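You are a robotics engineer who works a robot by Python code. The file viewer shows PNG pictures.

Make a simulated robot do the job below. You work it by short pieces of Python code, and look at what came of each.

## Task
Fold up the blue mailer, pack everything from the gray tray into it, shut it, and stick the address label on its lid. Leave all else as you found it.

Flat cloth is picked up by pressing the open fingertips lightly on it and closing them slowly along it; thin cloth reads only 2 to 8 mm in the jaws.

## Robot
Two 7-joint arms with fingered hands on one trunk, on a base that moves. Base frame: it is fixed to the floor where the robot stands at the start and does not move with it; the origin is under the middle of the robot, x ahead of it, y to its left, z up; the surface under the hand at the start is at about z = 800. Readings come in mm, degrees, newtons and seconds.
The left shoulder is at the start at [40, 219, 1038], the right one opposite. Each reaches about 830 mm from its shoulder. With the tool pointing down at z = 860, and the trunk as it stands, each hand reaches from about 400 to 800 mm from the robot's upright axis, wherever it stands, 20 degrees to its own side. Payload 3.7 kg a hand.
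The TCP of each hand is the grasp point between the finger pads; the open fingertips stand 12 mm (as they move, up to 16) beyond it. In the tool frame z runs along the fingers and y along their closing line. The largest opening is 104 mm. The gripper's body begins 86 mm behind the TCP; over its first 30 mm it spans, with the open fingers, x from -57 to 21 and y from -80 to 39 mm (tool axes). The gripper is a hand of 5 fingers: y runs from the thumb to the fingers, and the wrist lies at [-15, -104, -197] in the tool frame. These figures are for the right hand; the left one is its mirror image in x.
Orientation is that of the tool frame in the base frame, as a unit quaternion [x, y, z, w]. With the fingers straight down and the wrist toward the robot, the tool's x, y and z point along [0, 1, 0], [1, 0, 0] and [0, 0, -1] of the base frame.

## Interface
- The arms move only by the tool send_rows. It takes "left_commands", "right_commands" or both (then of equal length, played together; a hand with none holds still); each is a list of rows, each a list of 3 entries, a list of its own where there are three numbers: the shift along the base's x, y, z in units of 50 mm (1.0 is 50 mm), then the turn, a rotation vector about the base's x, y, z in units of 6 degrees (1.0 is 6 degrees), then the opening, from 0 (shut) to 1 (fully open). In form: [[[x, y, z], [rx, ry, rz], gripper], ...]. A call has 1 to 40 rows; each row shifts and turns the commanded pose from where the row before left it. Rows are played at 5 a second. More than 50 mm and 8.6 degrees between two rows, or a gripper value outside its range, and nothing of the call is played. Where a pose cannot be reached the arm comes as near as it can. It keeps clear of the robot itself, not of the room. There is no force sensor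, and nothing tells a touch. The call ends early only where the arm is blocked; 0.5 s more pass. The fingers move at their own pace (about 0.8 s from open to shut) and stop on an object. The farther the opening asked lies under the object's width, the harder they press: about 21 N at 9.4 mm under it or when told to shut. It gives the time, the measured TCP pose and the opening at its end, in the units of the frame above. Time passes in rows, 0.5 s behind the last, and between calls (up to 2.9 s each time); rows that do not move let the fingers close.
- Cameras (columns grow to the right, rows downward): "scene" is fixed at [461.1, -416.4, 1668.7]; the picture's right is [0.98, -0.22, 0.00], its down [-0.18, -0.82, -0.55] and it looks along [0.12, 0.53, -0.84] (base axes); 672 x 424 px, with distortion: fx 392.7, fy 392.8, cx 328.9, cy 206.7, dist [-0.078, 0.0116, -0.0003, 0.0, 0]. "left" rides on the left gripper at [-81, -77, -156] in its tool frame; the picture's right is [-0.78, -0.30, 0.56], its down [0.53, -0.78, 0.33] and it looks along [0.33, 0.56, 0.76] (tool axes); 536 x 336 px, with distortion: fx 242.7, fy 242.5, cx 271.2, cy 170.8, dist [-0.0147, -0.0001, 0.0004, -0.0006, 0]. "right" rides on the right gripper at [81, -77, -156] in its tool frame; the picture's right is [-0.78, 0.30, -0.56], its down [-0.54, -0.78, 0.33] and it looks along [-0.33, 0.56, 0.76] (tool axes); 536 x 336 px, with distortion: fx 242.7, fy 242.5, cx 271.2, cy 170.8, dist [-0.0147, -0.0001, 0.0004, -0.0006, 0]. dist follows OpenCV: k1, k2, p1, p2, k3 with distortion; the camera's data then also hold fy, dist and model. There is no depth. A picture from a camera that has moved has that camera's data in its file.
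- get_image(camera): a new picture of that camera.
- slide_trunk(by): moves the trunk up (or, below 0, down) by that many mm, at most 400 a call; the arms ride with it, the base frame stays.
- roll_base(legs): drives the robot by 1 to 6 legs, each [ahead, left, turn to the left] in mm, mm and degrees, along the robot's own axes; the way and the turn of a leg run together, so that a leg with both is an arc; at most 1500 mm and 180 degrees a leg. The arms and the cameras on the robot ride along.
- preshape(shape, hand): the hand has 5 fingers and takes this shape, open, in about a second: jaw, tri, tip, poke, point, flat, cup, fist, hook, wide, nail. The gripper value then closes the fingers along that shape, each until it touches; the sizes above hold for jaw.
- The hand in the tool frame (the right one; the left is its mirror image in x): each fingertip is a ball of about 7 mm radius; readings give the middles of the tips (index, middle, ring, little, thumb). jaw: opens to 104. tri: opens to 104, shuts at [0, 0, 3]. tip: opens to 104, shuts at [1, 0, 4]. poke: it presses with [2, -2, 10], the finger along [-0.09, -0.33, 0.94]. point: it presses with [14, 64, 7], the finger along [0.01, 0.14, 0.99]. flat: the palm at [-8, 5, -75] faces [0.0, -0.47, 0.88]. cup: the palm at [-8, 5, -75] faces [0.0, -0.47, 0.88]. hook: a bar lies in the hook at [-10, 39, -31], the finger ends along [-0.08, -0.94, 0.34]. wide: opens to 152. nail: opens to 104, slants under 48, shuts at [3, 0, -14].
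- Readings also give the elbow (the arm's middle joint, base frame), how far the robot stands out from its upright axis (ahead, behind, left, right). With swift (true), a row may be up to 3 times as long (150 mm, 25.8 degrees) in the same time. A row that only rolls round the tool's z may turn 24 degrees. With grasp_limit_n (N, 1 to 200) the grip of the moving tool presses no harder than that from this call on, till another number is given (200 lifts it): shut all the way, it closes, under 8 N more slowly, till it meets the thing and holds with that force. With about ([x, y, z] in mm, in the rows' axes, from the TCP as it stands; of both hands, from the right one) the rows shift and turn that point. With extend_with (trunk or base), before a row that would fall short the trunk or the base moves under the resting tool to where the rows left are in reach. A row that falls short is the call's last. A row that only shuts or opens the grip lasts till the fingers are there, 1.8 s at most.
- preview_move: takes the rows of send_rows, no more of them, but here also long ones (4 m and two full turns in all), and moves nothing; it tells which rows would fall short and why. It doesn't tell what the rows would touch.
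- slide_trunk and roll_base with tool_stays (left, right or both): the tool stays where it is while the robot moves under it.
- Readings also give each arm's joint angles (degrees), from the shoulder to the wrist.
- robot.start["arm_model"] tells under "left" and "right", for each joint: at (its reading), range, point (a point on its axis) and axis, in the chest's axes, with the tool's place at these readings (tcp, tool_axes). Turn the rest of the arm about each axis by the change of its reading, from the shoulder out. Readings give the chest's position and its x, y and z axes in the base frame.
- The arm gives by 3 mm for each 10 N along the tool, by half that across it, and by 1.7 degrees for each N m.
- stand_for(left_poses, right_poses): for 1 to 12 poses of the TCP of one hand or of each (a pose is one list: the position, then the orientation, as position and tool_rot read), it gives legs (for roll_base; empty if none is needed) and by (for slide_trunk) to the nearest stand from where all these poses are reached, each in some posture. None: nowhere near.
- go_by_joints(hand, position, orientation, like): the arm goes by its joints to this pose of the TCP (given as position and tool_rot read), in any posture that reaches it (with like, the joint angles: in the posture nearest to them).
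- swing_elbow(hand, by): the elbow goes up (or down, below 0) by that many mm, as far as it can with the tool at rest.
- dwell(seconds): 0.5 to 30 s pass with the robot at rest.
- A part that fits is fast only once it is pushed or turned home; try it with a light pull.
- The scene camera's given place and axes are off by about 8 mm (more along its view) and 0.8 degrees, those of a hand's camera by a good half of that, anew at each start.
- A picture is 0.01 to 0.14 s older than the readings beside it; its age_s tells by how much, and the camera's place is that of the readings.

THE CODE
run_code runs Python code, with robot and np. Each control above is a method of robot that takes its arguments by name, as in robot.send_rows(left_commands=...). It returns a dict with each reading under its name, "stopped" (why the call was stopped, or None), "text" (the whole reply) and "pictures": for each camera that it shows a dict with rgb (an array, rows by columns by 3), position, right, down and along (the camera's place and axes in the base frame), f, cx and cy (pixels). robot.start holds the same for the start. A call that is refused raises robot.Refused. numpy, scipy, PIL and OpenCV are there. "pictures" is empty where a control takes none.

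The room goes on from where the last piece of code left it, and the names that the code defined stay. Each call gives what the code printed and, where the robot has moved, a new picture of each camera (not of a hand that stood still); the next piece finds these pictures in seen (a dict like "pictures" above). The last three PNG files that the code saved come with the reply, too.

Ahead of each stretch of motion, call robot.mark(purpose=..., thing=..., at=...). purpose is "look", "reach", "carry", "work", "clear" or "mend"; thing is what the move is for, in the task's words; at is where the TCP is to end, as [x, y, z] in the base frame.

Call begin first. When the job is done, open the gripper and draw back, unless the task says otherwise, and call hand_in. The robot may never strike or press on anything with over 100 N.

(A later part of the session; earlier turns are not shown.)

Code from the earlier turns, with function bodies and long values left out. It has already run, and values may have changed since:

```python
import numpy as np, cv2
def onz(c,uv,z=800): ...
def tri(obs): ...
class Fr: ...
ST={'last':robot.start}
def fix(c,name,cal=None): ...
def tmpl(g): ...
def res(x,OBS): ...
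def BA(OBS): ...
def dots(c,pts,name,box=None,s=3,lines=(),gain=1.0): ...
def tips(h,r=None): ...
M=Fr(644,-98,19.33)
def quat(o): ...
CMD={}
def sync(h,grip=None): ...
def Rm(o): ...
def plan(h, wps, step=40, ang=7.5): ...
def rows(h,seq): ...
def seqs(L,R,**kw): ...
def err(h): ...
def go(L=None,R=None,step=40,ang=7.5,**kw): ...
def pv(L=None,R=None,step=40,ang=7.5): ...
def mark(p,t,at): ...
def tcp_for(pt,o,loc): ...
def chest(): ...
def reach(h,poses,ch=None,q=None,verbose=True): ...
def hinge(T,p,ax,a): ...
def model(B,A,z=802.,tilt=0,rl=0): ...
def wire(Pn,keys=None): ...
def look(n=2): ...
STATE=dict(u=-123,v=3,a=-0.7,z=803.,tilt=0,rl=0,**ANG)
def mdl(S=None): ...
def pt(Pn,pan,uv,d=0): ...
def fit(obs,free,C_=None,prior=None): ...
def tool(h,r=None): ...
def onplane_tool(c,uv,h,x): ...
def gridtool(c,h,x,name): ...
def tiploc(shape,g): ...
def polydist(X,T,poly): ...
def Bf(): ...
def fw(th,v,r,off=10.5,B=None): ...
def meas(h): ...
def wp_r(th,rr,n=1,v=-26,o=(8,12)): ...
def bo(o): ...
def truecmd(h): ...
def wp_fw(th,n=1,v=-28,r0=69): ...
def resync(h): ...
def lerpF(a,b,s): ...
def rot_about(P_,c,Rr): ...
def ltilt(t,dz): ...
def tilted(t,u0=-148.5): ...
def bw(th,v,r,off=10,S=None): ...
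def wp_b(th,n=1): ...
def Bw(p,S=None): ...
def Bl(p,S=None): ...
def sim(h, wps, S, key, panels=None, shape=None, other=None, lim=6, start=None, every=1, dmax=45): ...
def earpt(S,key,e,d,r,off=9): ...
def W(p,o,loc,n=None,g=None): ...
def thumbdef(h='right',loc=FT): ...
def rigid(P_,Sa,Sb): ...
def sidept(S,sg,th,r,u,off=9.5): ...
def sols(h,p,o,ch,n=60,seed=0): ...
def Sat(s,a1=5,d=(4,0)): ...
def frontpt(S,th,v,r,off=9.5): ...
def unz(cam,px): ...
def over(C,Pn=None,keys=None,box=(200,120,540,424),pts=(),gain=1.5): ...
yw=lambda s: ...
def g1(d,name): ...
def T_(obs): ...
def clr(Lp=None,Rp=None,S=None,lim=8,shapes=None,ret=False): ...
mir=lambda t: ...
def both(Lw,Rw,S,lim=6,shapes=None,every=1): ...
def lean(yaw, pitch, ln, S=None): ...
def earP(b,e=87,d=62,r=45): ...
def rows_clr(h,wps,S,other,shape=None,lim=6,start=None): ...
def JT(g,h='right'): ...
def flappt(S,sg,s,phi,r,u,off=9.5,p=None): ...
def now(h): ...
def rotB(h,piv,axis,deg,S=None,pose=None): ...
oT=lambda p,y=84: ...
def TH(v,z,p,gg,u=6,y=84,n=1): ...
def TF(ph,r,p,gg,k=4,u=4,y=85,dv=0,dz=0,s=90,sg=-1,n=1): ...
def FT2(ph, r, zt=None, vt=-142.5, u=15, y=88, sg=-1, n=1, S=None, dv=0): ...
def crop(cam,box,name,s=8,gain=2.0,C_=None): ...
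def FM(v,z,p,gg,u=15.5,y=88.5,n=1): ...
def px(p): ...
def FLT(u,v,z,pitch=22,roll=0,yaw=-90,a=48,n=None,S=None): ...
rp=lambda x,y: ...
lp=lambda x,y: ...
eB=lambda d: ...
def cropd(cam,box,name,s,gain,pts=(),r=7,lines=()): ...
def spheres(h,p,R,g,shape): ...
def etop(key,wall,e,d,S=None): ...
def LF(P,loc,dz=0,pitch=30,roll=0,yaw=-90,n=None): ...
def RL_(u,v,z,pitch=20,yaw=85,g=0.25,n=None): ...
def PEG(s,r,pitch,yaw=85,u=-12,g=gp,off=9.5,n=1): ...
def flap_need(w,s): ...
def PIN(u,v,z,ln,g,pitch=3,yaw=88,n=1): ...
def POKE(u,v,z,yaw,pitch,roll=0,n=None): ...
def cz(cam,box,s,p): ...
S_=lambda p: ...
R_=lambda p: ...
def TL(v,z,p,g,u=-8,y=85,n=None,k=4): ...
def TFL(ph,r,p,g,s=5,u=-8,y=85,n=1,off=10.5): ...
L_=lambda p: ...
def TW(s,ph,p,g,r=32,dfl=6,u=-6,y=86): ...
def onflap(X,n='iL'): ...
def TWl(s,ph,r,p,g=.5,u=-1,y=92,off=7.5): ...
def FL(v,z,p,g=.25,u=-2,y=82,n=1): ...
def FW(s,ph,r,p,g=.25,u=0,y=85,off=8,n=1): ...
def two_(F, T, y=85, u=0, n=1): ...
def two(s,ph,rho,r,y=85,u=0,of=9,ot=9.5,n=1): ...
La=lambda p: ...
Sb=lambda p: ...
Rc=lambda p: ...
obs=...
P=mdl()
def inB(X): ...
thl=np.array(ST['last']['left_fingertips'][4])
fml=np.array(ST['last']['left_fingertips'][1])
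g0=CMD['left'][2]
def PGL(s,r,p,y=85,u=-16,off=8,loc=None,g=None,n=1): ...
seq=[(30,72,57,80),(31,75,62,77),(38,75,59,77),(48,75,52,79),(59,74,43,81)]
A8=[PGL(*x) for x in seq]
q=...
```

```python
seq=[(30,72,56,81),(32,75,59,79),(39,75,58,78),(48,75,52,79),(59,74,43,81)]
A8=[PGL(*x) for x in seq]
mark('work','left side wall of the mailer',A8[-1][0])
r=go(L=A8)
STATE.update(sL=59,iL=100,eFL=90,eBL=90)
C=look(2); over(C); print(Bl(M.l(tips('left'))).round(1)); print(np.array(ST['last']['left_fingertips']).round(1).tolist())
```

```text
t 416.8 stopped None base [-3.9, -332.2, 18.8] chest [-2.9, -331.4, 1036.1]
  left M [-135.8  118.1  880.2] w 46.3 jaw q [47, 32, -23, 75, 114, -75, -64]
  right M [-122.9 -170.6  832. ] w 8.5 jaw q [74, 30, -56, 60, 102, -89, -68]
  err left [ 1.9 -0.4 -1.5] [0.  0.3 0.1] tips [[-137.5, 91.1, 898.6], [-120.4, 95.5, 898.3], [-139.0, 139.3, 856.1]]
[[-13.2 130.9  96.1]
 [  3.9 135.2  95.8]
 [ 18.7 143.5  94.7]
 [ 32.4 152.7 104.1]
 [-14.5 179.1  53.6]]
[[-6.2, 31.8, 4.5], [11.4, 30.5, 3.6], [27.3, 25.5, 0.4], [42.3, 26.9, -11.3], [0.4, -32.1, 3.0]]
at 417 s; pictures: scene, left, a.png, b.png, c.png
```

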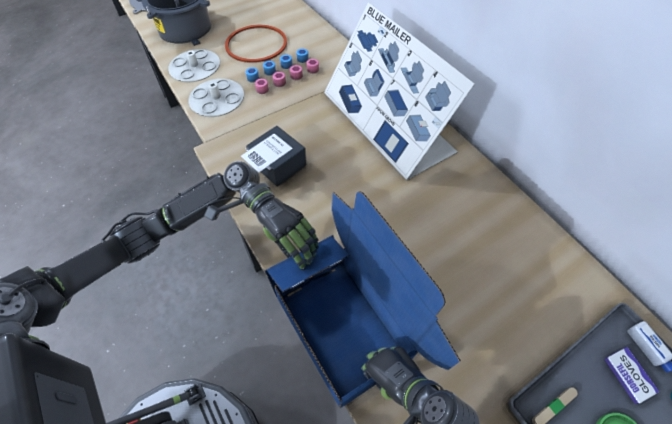

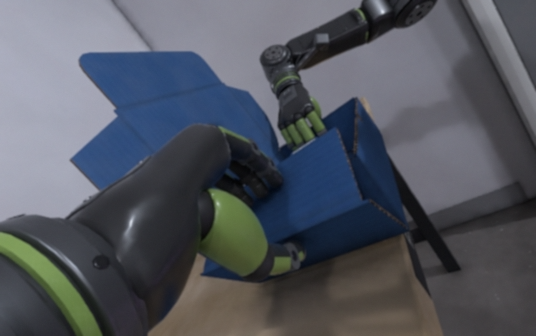

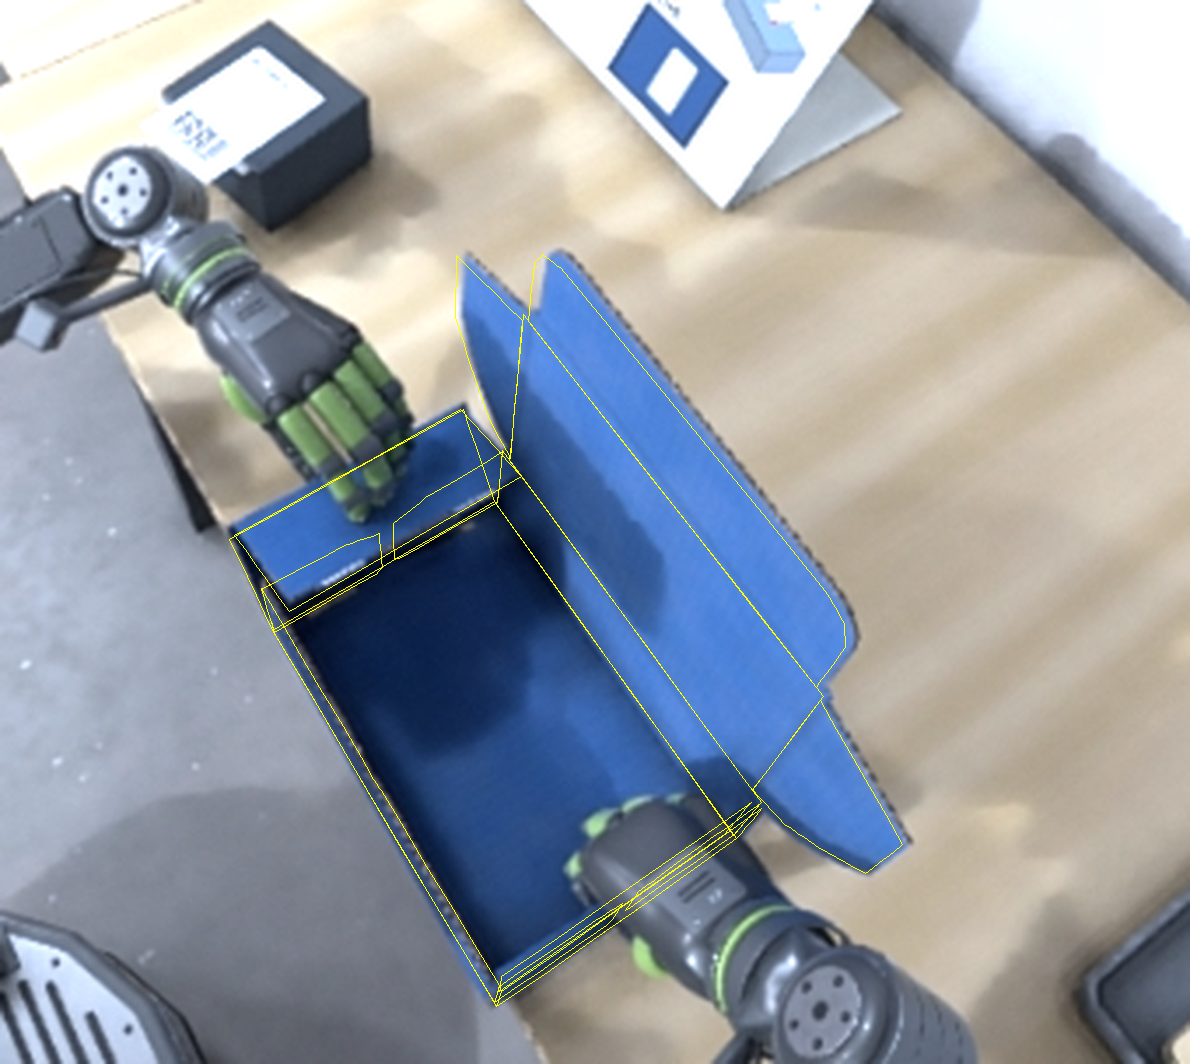

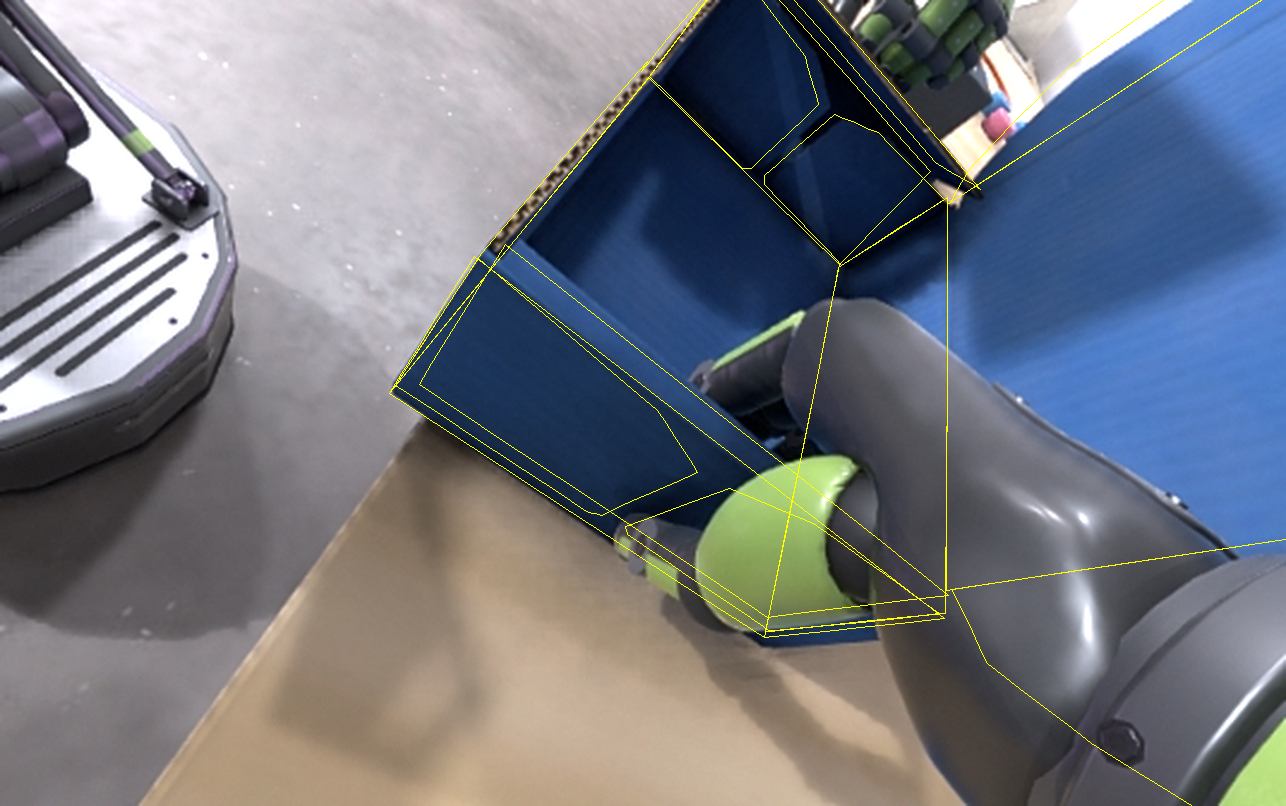

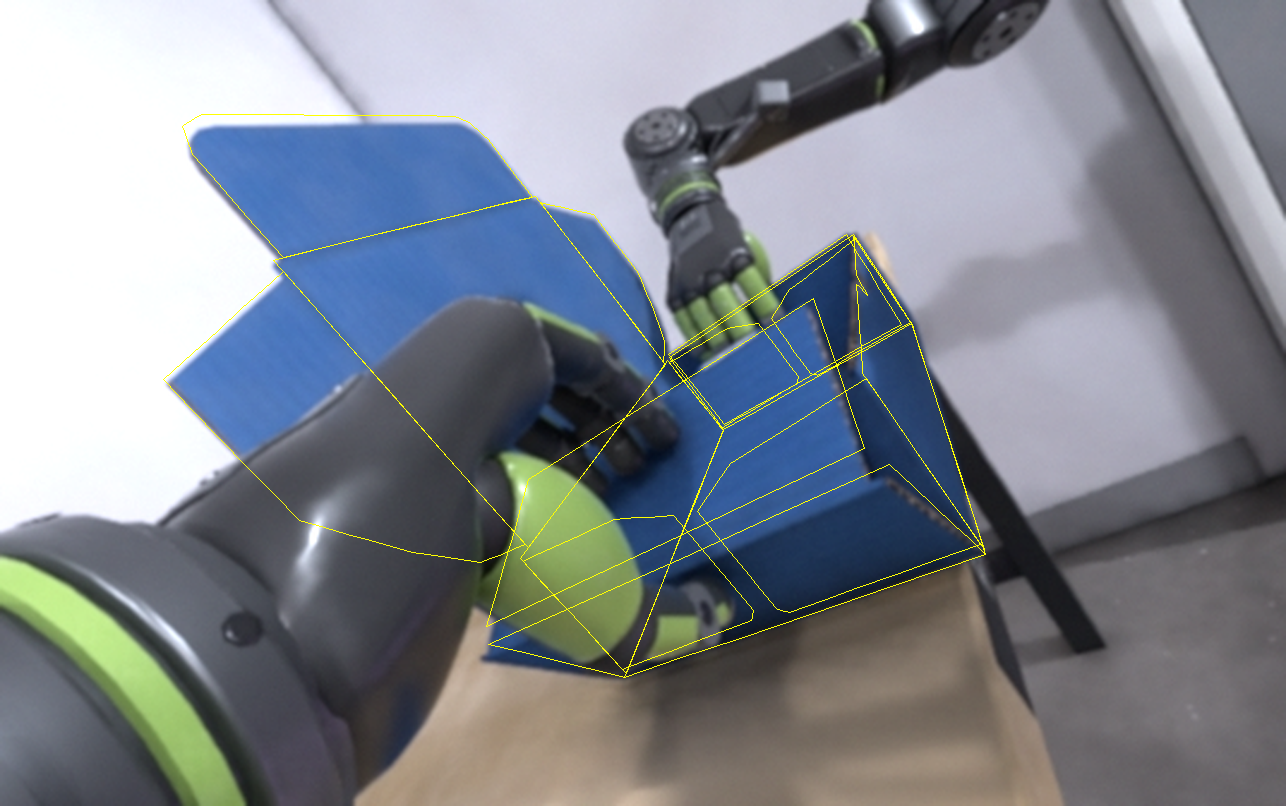

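```python
obs=[('left','iL',(-80,292.7),(809,305)),('left','sL',(-85.5,210),(888,477)),('left','base',(-85.5,131.5),(978,552)),('left','f',(-163,-129),(853,235)),('left','f',(-85.5,-129),(912,324)),
('left','sL',(85.5,210),(482,659)),('left','dL',(300,189.6),(166,383)),('left','lid',(330,121),(273,263)),
('scene','sL',(85.5,210),(461,404)),('scene','sL',(-85.5,210),(226,529)),('scene','iL',(-80,292.7),(289,606)),('scene','iL',(80,292.7),(518,474)),
('scene','dL',(300,189.6),(465,252)),('scene','lid',(330,121),(535,309)),('scene','dR',(300,-189.6),(912,840)),('scene','lid',(330,-121),(831,692)),('scene','f',(-85.5,-129),(496,1006)),('scene','f',((-163,-129),(-163,129)),(380,800)),
('right','b',(163,129),(952,205)),('right','f',(-85.5,-129),(392,392)),('right','eFL',(-146,210),(820,103)),('right','eBL',(146,210),(838,115)),('right','iL',(80,292.7),(982,195))]
fit(obs,['u','v','a','sL','iL','eFL','eBL','b','f','lid','dL','dR'])
P=mdl()
def onwall(X,n='sL'):
    q=np.linalg.inv(mdl()['T'+n])@[*X,1]; return np.array([q[0],abs(q[1])-131.5,-q[2]]).round(1)
for t in M.l(tips('left'))[:4]: print(onflap(t))
print('thumb on wall',onwall(M.l(tips('left'))[4]))
print('right tips B',Bl(M.l(tips('right'))).round(1))
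```

```text
{'u': -122.2, 'v': -41.4, 'a': 0.1, 'sL': 55.6, 'iL': 102.3, 'eFL': 91.6, 'eBL': 88.3, 'b': 87.5, 'f': 88.5, 'lid': 1.4, 'dL': -1.5, 'dR': 0.1} res [0.5 1.2 0.5 1.1 0.7 3.1 0.6 1.  1.2 2.3 0.2 0.9 0.8 1.4 0.7 1.  0.6 1.2
 1.4 0.5 0.4 0.8 2.5]
[-15.   48.5   9. ]
[ 2.1 44.3 10.4]
[16.8 36.1 12.5]
[30.6 31.1 24.7]
thumb on wall [-16.4  73.3   9.4]
right tips B [[  -8.8 -118.2   26. ]
 [   9.6 -117.2   27.4]
 [  25.9 -115.9   31.1]
 [  40.4 -115.1   43.3]
 [  -0.4 -135.6   27.6]]
at 417 s; pictures: none, as the robot has not moved
```

```python
thl=np.array(ST['last']['left_fingertips'][4]); fml=np.array(ST['last']['left_fingertips'][1])
def rep(ws,ss):
    for w,s in zip(ws,ss):
        R_w=Rm(w[1]); F=w[0]+R_w@fml; T=w[0]+R_w@thl
        for ph in range(70,181):
            q=np.linalg.inv(mdl(dict(STATE,sL=s,iL=ph))['TiL'])@[*F,1]
            if -q[2]>=9.5: break
        S=dict(STATE,sL=s,iL=ph,eFL=90,eBL=90); print(Bl(F).round(),Bl(T).round(),'phi',ph,'rho',round(q[1]-216.5),'tip',Bl(pt(mdl(S),'iL',(0,292.7))).round(),[x for x in clr(w[:3],CMD['right'],S,8,None,True) if x.startswith('l:')])
seq=[(68,73,35,83),(79,72,27,85),(87,70,20,87),(89,61,15,88),(89,50,11,89)]
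A9=[PGL(*x,u=-15,off=8.5) for x in seq]; rep(A9,[x[0] for x in seq])
mark('work','left side flap of the mailer',A9[-1][0])
r=go(L=A9)
STATE.update(sL=88,iL=125)
C=look(2); over(C); print(Bl(M.l(tips('left'))).round(1)); print(np.array(ST['last']['left_fingertips']).round(1).tolist())
```

```text
[  2. 117.  98.] [-15. 167.  63.] phi 97 rho 45 tip [ 0. 84. 97.] ['l:sL thumb1', 'l:iL index0,middle0,ring5']
[ 1. 99. 95.] [-15. 154.  68.] phi 95 rho 45 tip [ 0. 67. 89.] ['l:sL thumb1', 'l:iL index1,middle0,ring5']
[-1. 85. 89.] [-15. 144.  68.] phi 96 rho 45 tip [-0. 55. 78.] ['l:eFL thumb7', 'l:sL thumb1', 'l:iL index1,middle0,ring4']
[-2. 81. 75.] [-15. 141.  59.] phi 110 rho 46 tip [-0. 56. 56.] ['l:eFL thumb4', 'l:sL thumb1', 'l:iL index1,middle1,ring4']
[-3. 80. 60.] [-15. 141.  48.] phi 125 rho 51 tip [-0. 64. 37.] ['l:eFL thumb4', 'l:sL thumb1', 'l:iL index2,middle1,ring5']
t 418.3 stopped None base [-3.9, -332.1, 18.8] chest [-2.9, -331.6, 1036.1]
  left M [-135.2   67.8  864.2] w 47.9 jaw q [66, 24, -43, 70, 94, -86, -52]
  right M [-123.  -171.2  831.5] w 8.4 jaw q [73, 30, -56, 60, 102, -89, -68]
  err left [ 2.1 -0.8  4.3] [ 0.2  0.2 -0.1] tips [[-140.8, 38.0, 865.9], [-123.6, 37.9, 866.5], [-135.9, 100.5, 854.7]]
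[[-18.4  79.4  63.4]
 [ -1.3  79.3  64. ]
 [ 14.9  84.5  66. ]
 [ 29.9  85.5  77.7]
 [-13.4 141.9  52.2]]
[[-6.1, 29.5, 3.9], [11.0, 30.0, 3.3], [27.3, 25.5, 0.4], [42.3, 26.9, -11.3], [-0.1, -33.9, 3.2]]
at 418 s; pictures: scene, left, a.png, b.png, c.png
```

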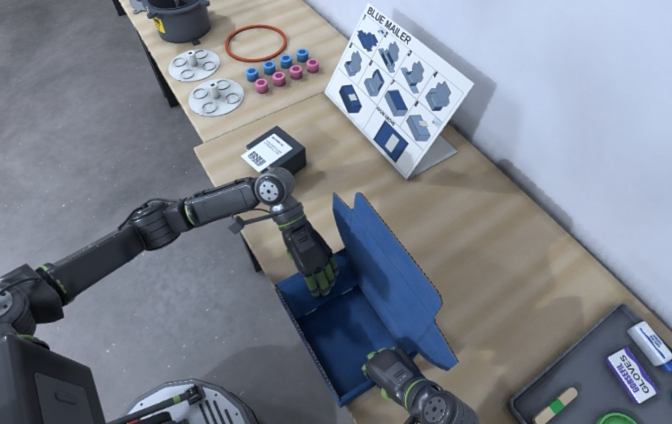

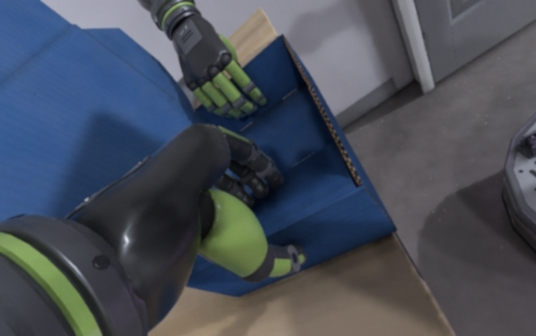

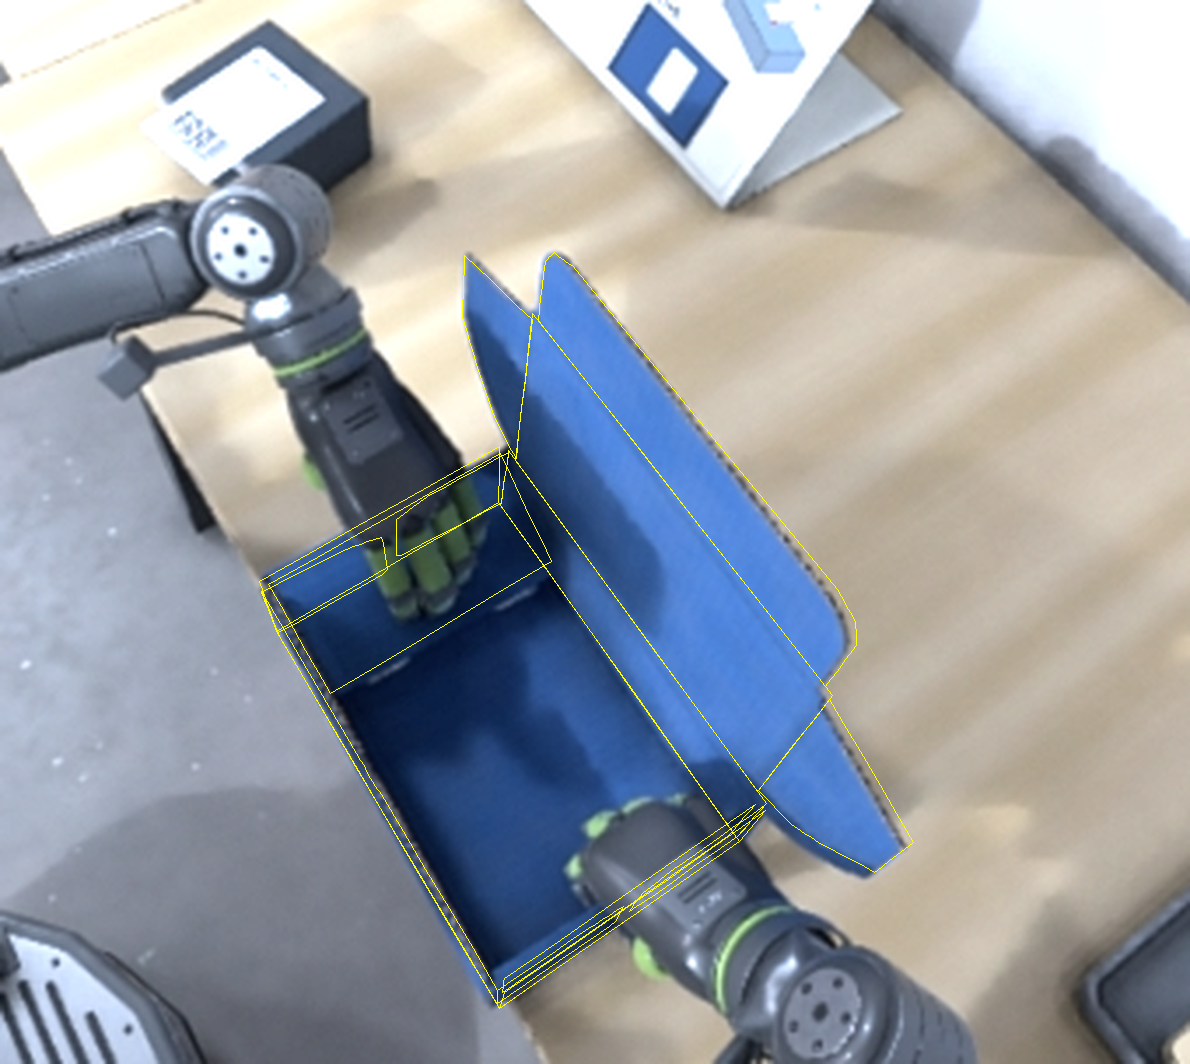

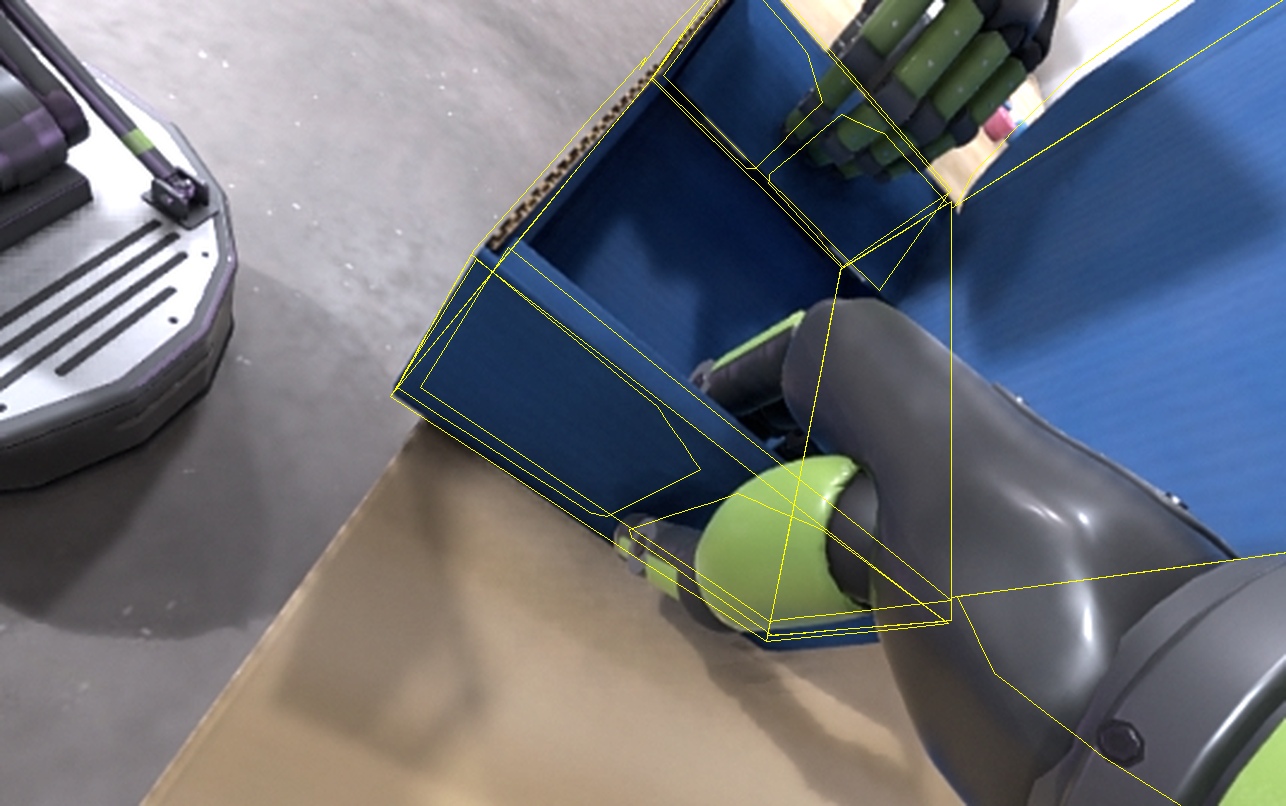

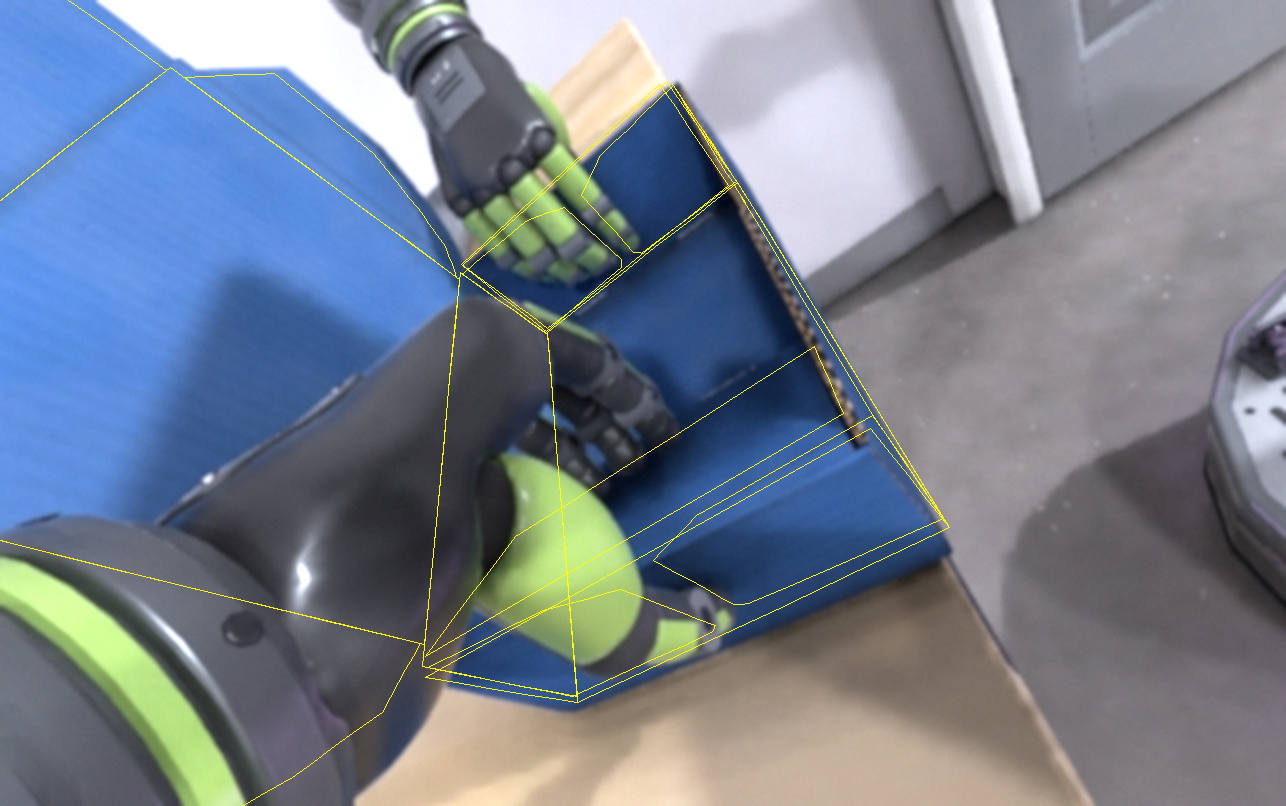

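```python
crop('left',(220,120,420,310),'a.png',6,2.2)
crop('scene',(260,235,380,345),'b.png',9,2.4)
crop('right',(270,0,420,130),'c.png',7,2.8)
```

```text
at 418 s; pictures: a.png, b.png, c.png
```

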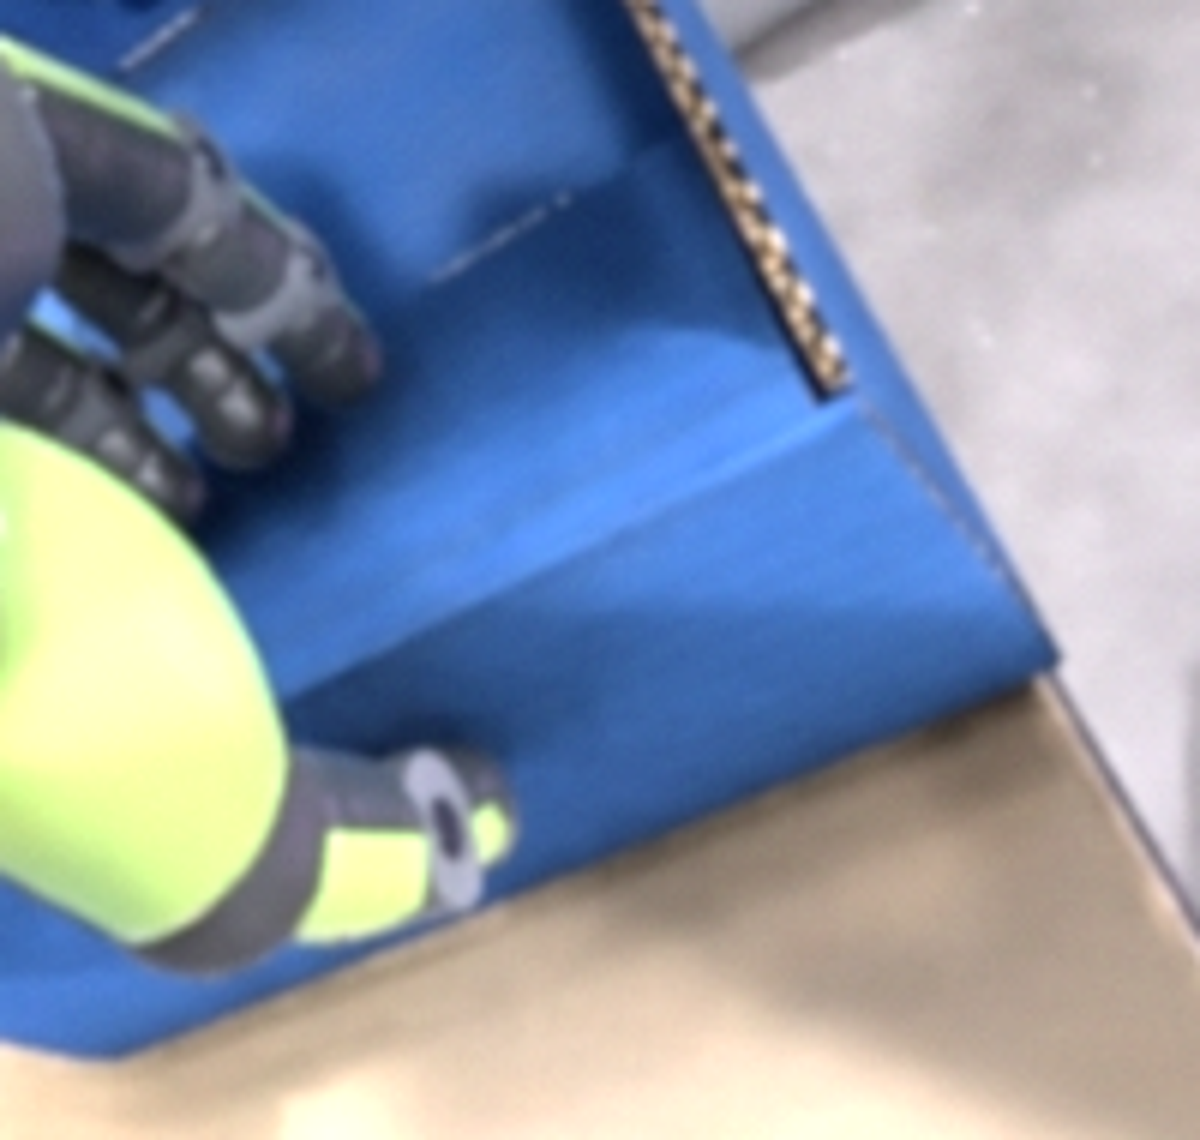

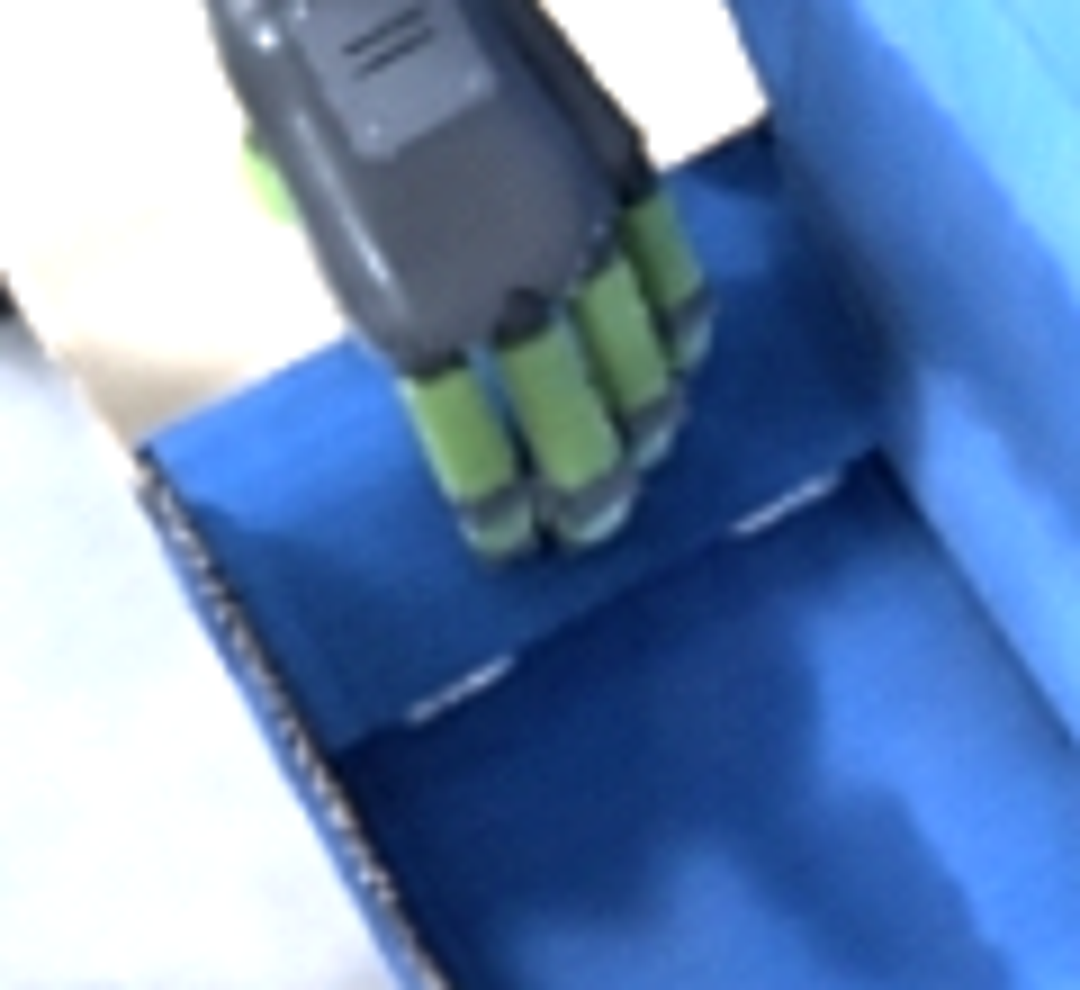

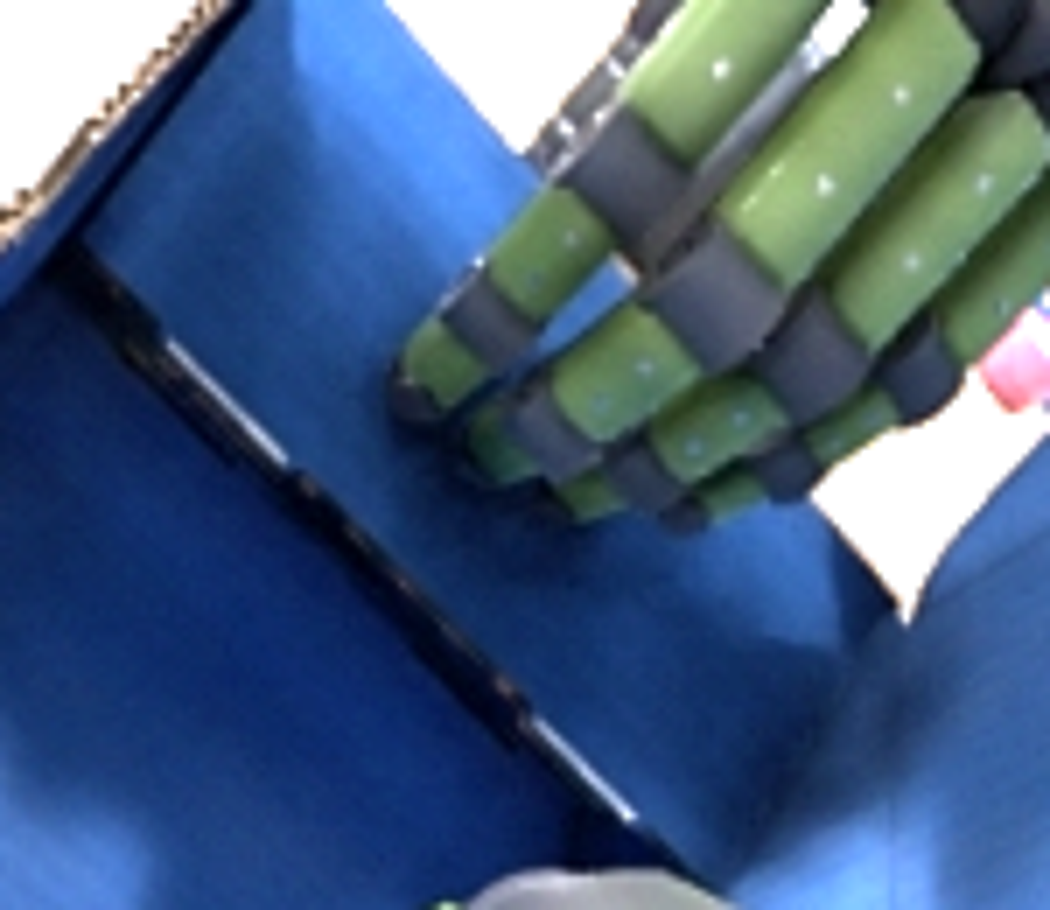

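```python
for p in [(1057,660),(115,1060)]:
    px=np.array((220,120))+(np.array(p)+.5)/6-.5; print(Bl(M.l(onz(C['left'],px,800.5))).round(1))
px=np.array((220,120))+(np.array((858,398))+.5)/6-.5; print('top',Bl(M.l(onz(C['left'],px,881))).round(1))
px=np.array((220,120))+(np.array((290,697))+.5)/6-.5; print('top',Bl(M.l(onz(C['left'],px,881))).round(1))
X,e=tri([(C['left'],np.array((220,120))+(np.array((858,398))+.5)/6-.5),(C['scene'],np.array((260,235))+(np.array((138,447))+.5)/9-.5)]); print(Bl(M.l(X)).round(1),e)
for pa,pb in [((165,342),(412,720)),((288,460),(512,660)),((530,718),(737,530)),((637,820),(835,480))]:
    X,e=tri([(C['right'],np.array((270,0))+(np.array(pa)+.5)/7-.5),(C['scene'],np.array((260,235))+(np.array(pb)+.5)/9-.5)]); print('tab',Bl(M.l(X)).round(1),e)
print(Bl(M.l(onz(C['right'],unz('right',(392,394)),800.5))).round(1),Bl(M.l(onz(C['right'],unz('right',(772,650)),800.5))).round(1))
```

```text
[-81.9 139.   -2. ]
[ 88.3 134.5  -2. ]
top [-83.7 140.   78.5]
top [-13.7 138.6  78.5]
[-82.4 137.1  74. ] [array([-1.2,  0.6]), array([-0.3,  0.2])]
tab [-55.1  56.8  42.1] [array([-0.9, -0.8]), array([ 0.6, -0.3])]
tab [-27.7  56.4  42.8] [array([-1.1, -1. ]), array([ 0.7, -0.3])]
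tab [35.  55.2 41.5] [array([-1. , -1.1]), array([ 0.8, -0.2])]
tab [61.7 52.2 43.8] [array([-1.2, -1.4]), array([ 1.1, -0.2])]
[ -85.5 -130.4   -2. ] [  90.  -133.1   -2. ]
at 418 s; pictures: none, as the robot has not moved
```

```python
STATE.update(a=-0.5,v=-39.2,u=-120.8,sL=89.5,iL=119)
print(Bl(M.l(tips('left'))).round(1), Bl(CMD['left'][0]).round(1))
A10=[PGL(90,43,8,89.5,u=-15,off=7,loc=[0,-31,3],g=.42),PGL(90,34,6,90,u=-15,off=7,loc=[0,-27,3],g=.32)]
print([Bl(w[0]).round(1) for w in A10])
mark('work','left side flap of the mailer',A10[-1][0])
r=go(L=A10)
print(Bl(M.l(tips('left'))).round(1)); print(np.array(ST['last']['left_fingertips']).round(1).tolist())
STATE.update(iL=145)
C=look(2); over(C)
```

```text
[[-20.6  77.   63.4]
 [ -3.5  77.1  64. ]
 [ 12.6  82.4  66. ]
 [ 27.7  83.7  77.7]
 [-16.3 139.5  52.2]] [-17.4 107.6  57.4]
[array([-14.7, 108.2,  48.8]), array([-15. , 112. ,  38.3])]
t 419.2 stopped None base [-3.9, -332.2, 18.8] chest [-2.2, -332.4, 1035.5]
  left M [-133.7   71.7  843.3] w 43.2 jaw q [68, 24, -48, 68, 93, -86, -54]
  right M [-123.1 -171.3  831.7] w 8.4 jaw q [74, 30, -56, 60, 102, -89, -68]
  err left [ 1.1 -1.2  2.5] [ 0.5 -0.1 -0.2] tips [[-140.3, 44.7, 842.7], [-122.4, 43.0, 842.2], [-133.7, 100.4, 837.4]]
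[[-20.2  83.7  40.2]
 [ -2.3  82.2  39.7]
 [ 13.   86.2  43. ]
 [ 28.8  85.3  56.1]
 [-14.1 139.5  34.9]]
[[-6.3, 26.9, 3.2], [11.6, 28.3, 3.9], [26.9, 24.6, 0.2], [42.8, 26.7, -12.7], [-0.3, -29.1, 3.1]]
at 420 s; pictures: scene, left, a.png, b.png, c.png
```

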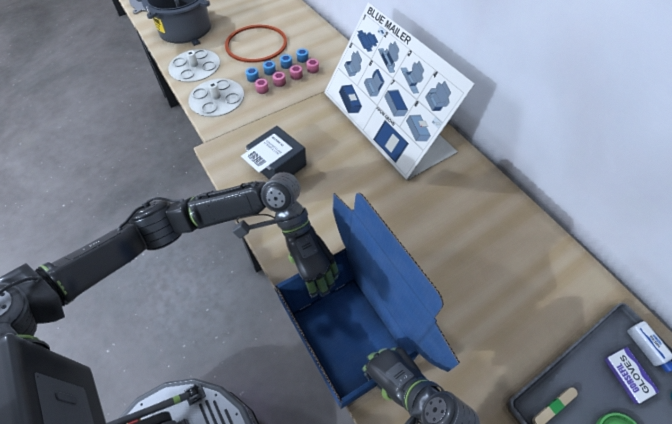

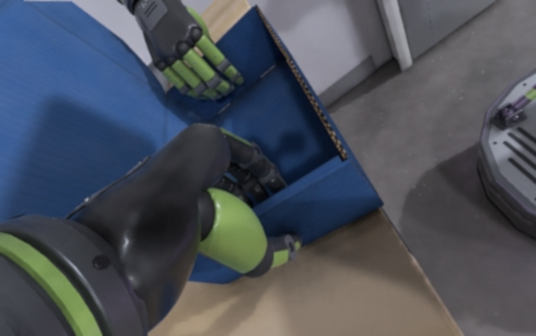

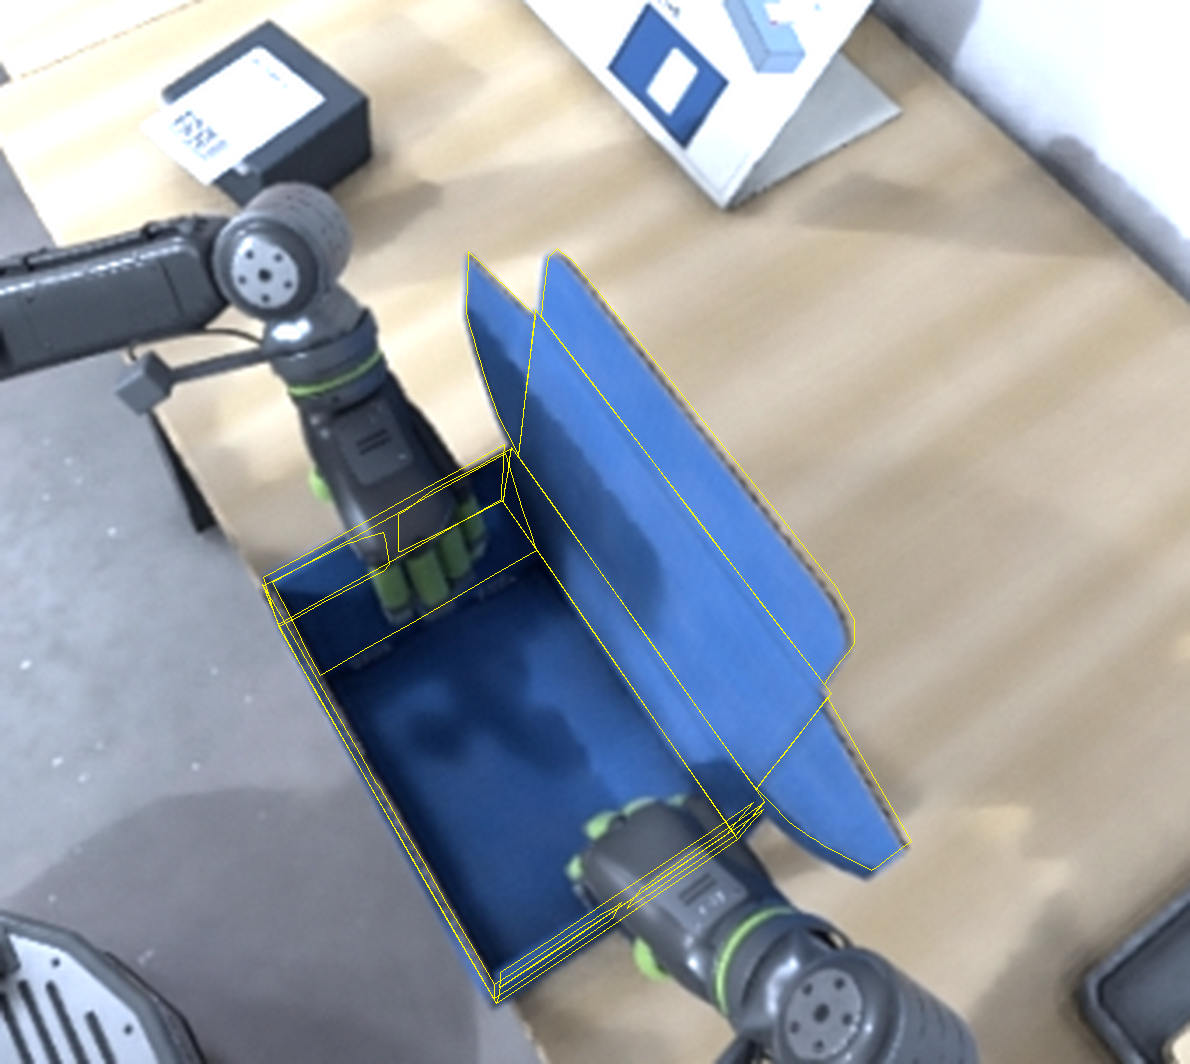

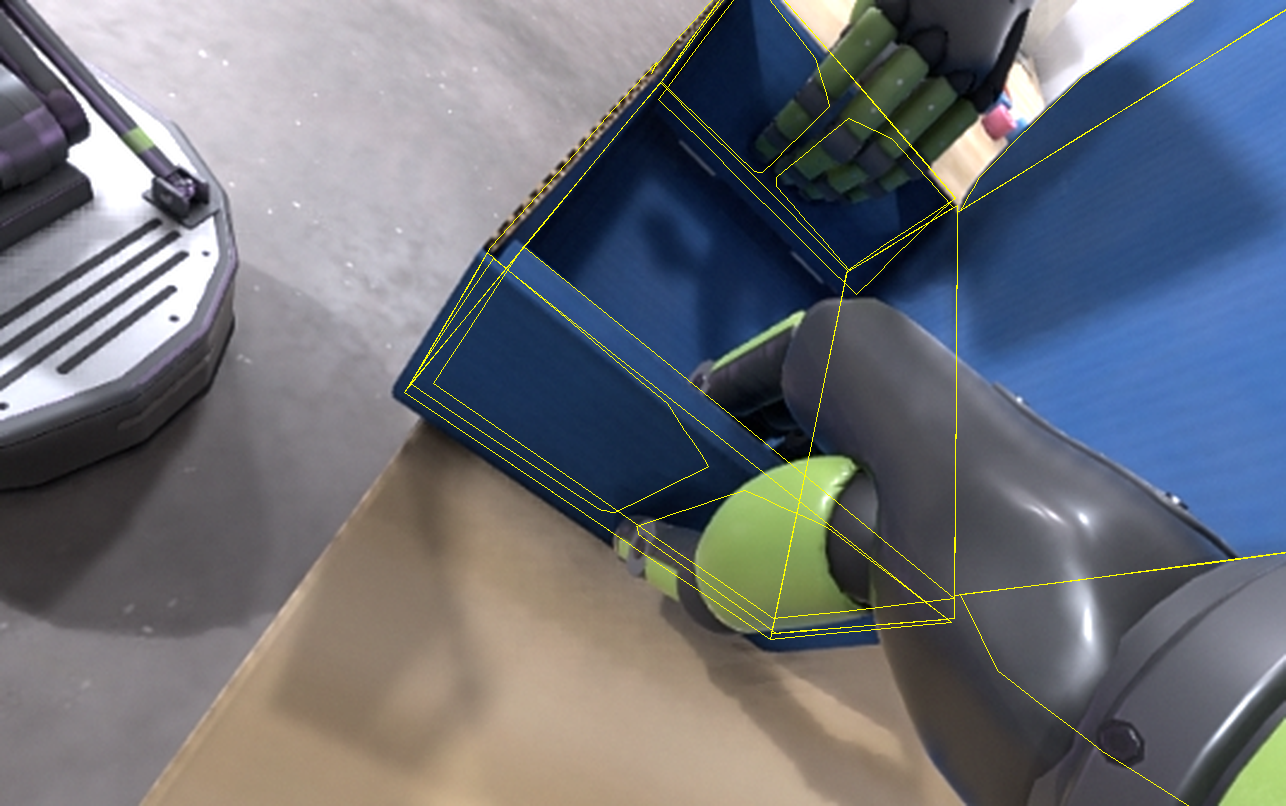

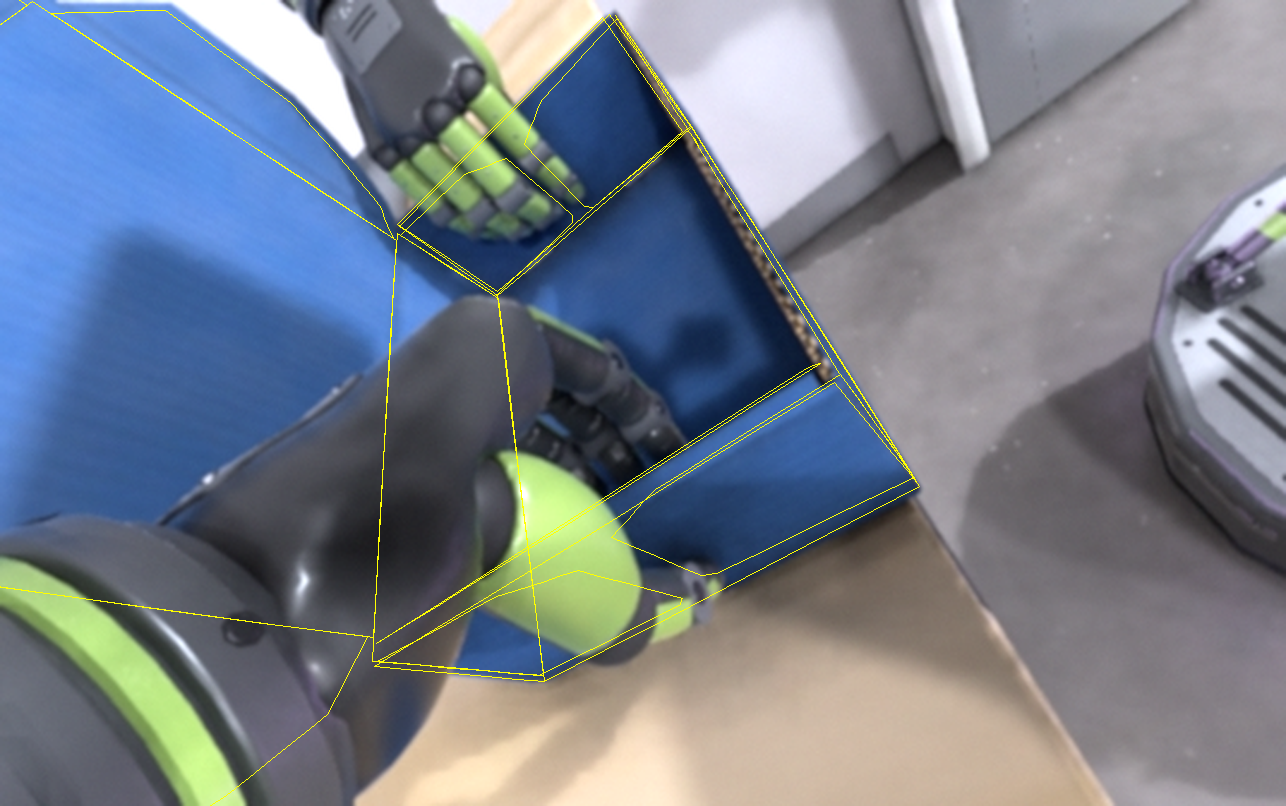

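```python
def PINL(v,z,g,p=3,u=-14,y=90,n=1): return (Bw([u,v,z]),(STATE['a']-y,p),g,n)
A11=[PINL(120,32,0,5),PINL(127,28,0,3),PINL(127,28,0,3,n=3)]
mark('work','left side flap of the mailer',A11[-1][0])
r=go(L=A11)
print(Bl(M.l(tips('left'))).round(1)); print(np.array(ST['last']['left_fingertips']).round(1).tolist())
STATE.update(iL=170)
C=look(2); over(C)
```

```text
t 421.4 stopped None base [-3.9, -332.3, 18.8] chest [-2.5, -333.9, 1036.6]
  left M [-133.7   83.5  837.6] w 26.2 jaw q [68, 24, -48, 68, 92, -87, -55]
  right M [-123.3 -173.5  831.8] w 8.4 jaw q [74, 30, -56, 59, 102, -89, -68]
  err left [-0.  -4.5  7.1] [-0.4 -0.4 -0.3] tips [[-139.0, 64.6, 835.4], [-123.8, 64.5, 835.5], [-134.3, 98.8, 835.1]]
[[-19.1 103.6  32.9]
 [ -3.9 103.6  33. ]
 [ 13.6 103.2  36.6]
 [ 29.  105.1  49.1]
 [-14.7 137.9  32.6]]
[[-5.0, 18.8, 3.3], [10.2, 18.7, 3.3], [27.7, 19.3, -0.2], [43.2, 18.0, -12.7], [-0.8, -15.5, 1.6]]
at 421 s; pictures: scene, left, a.png, b.png, c.png
```

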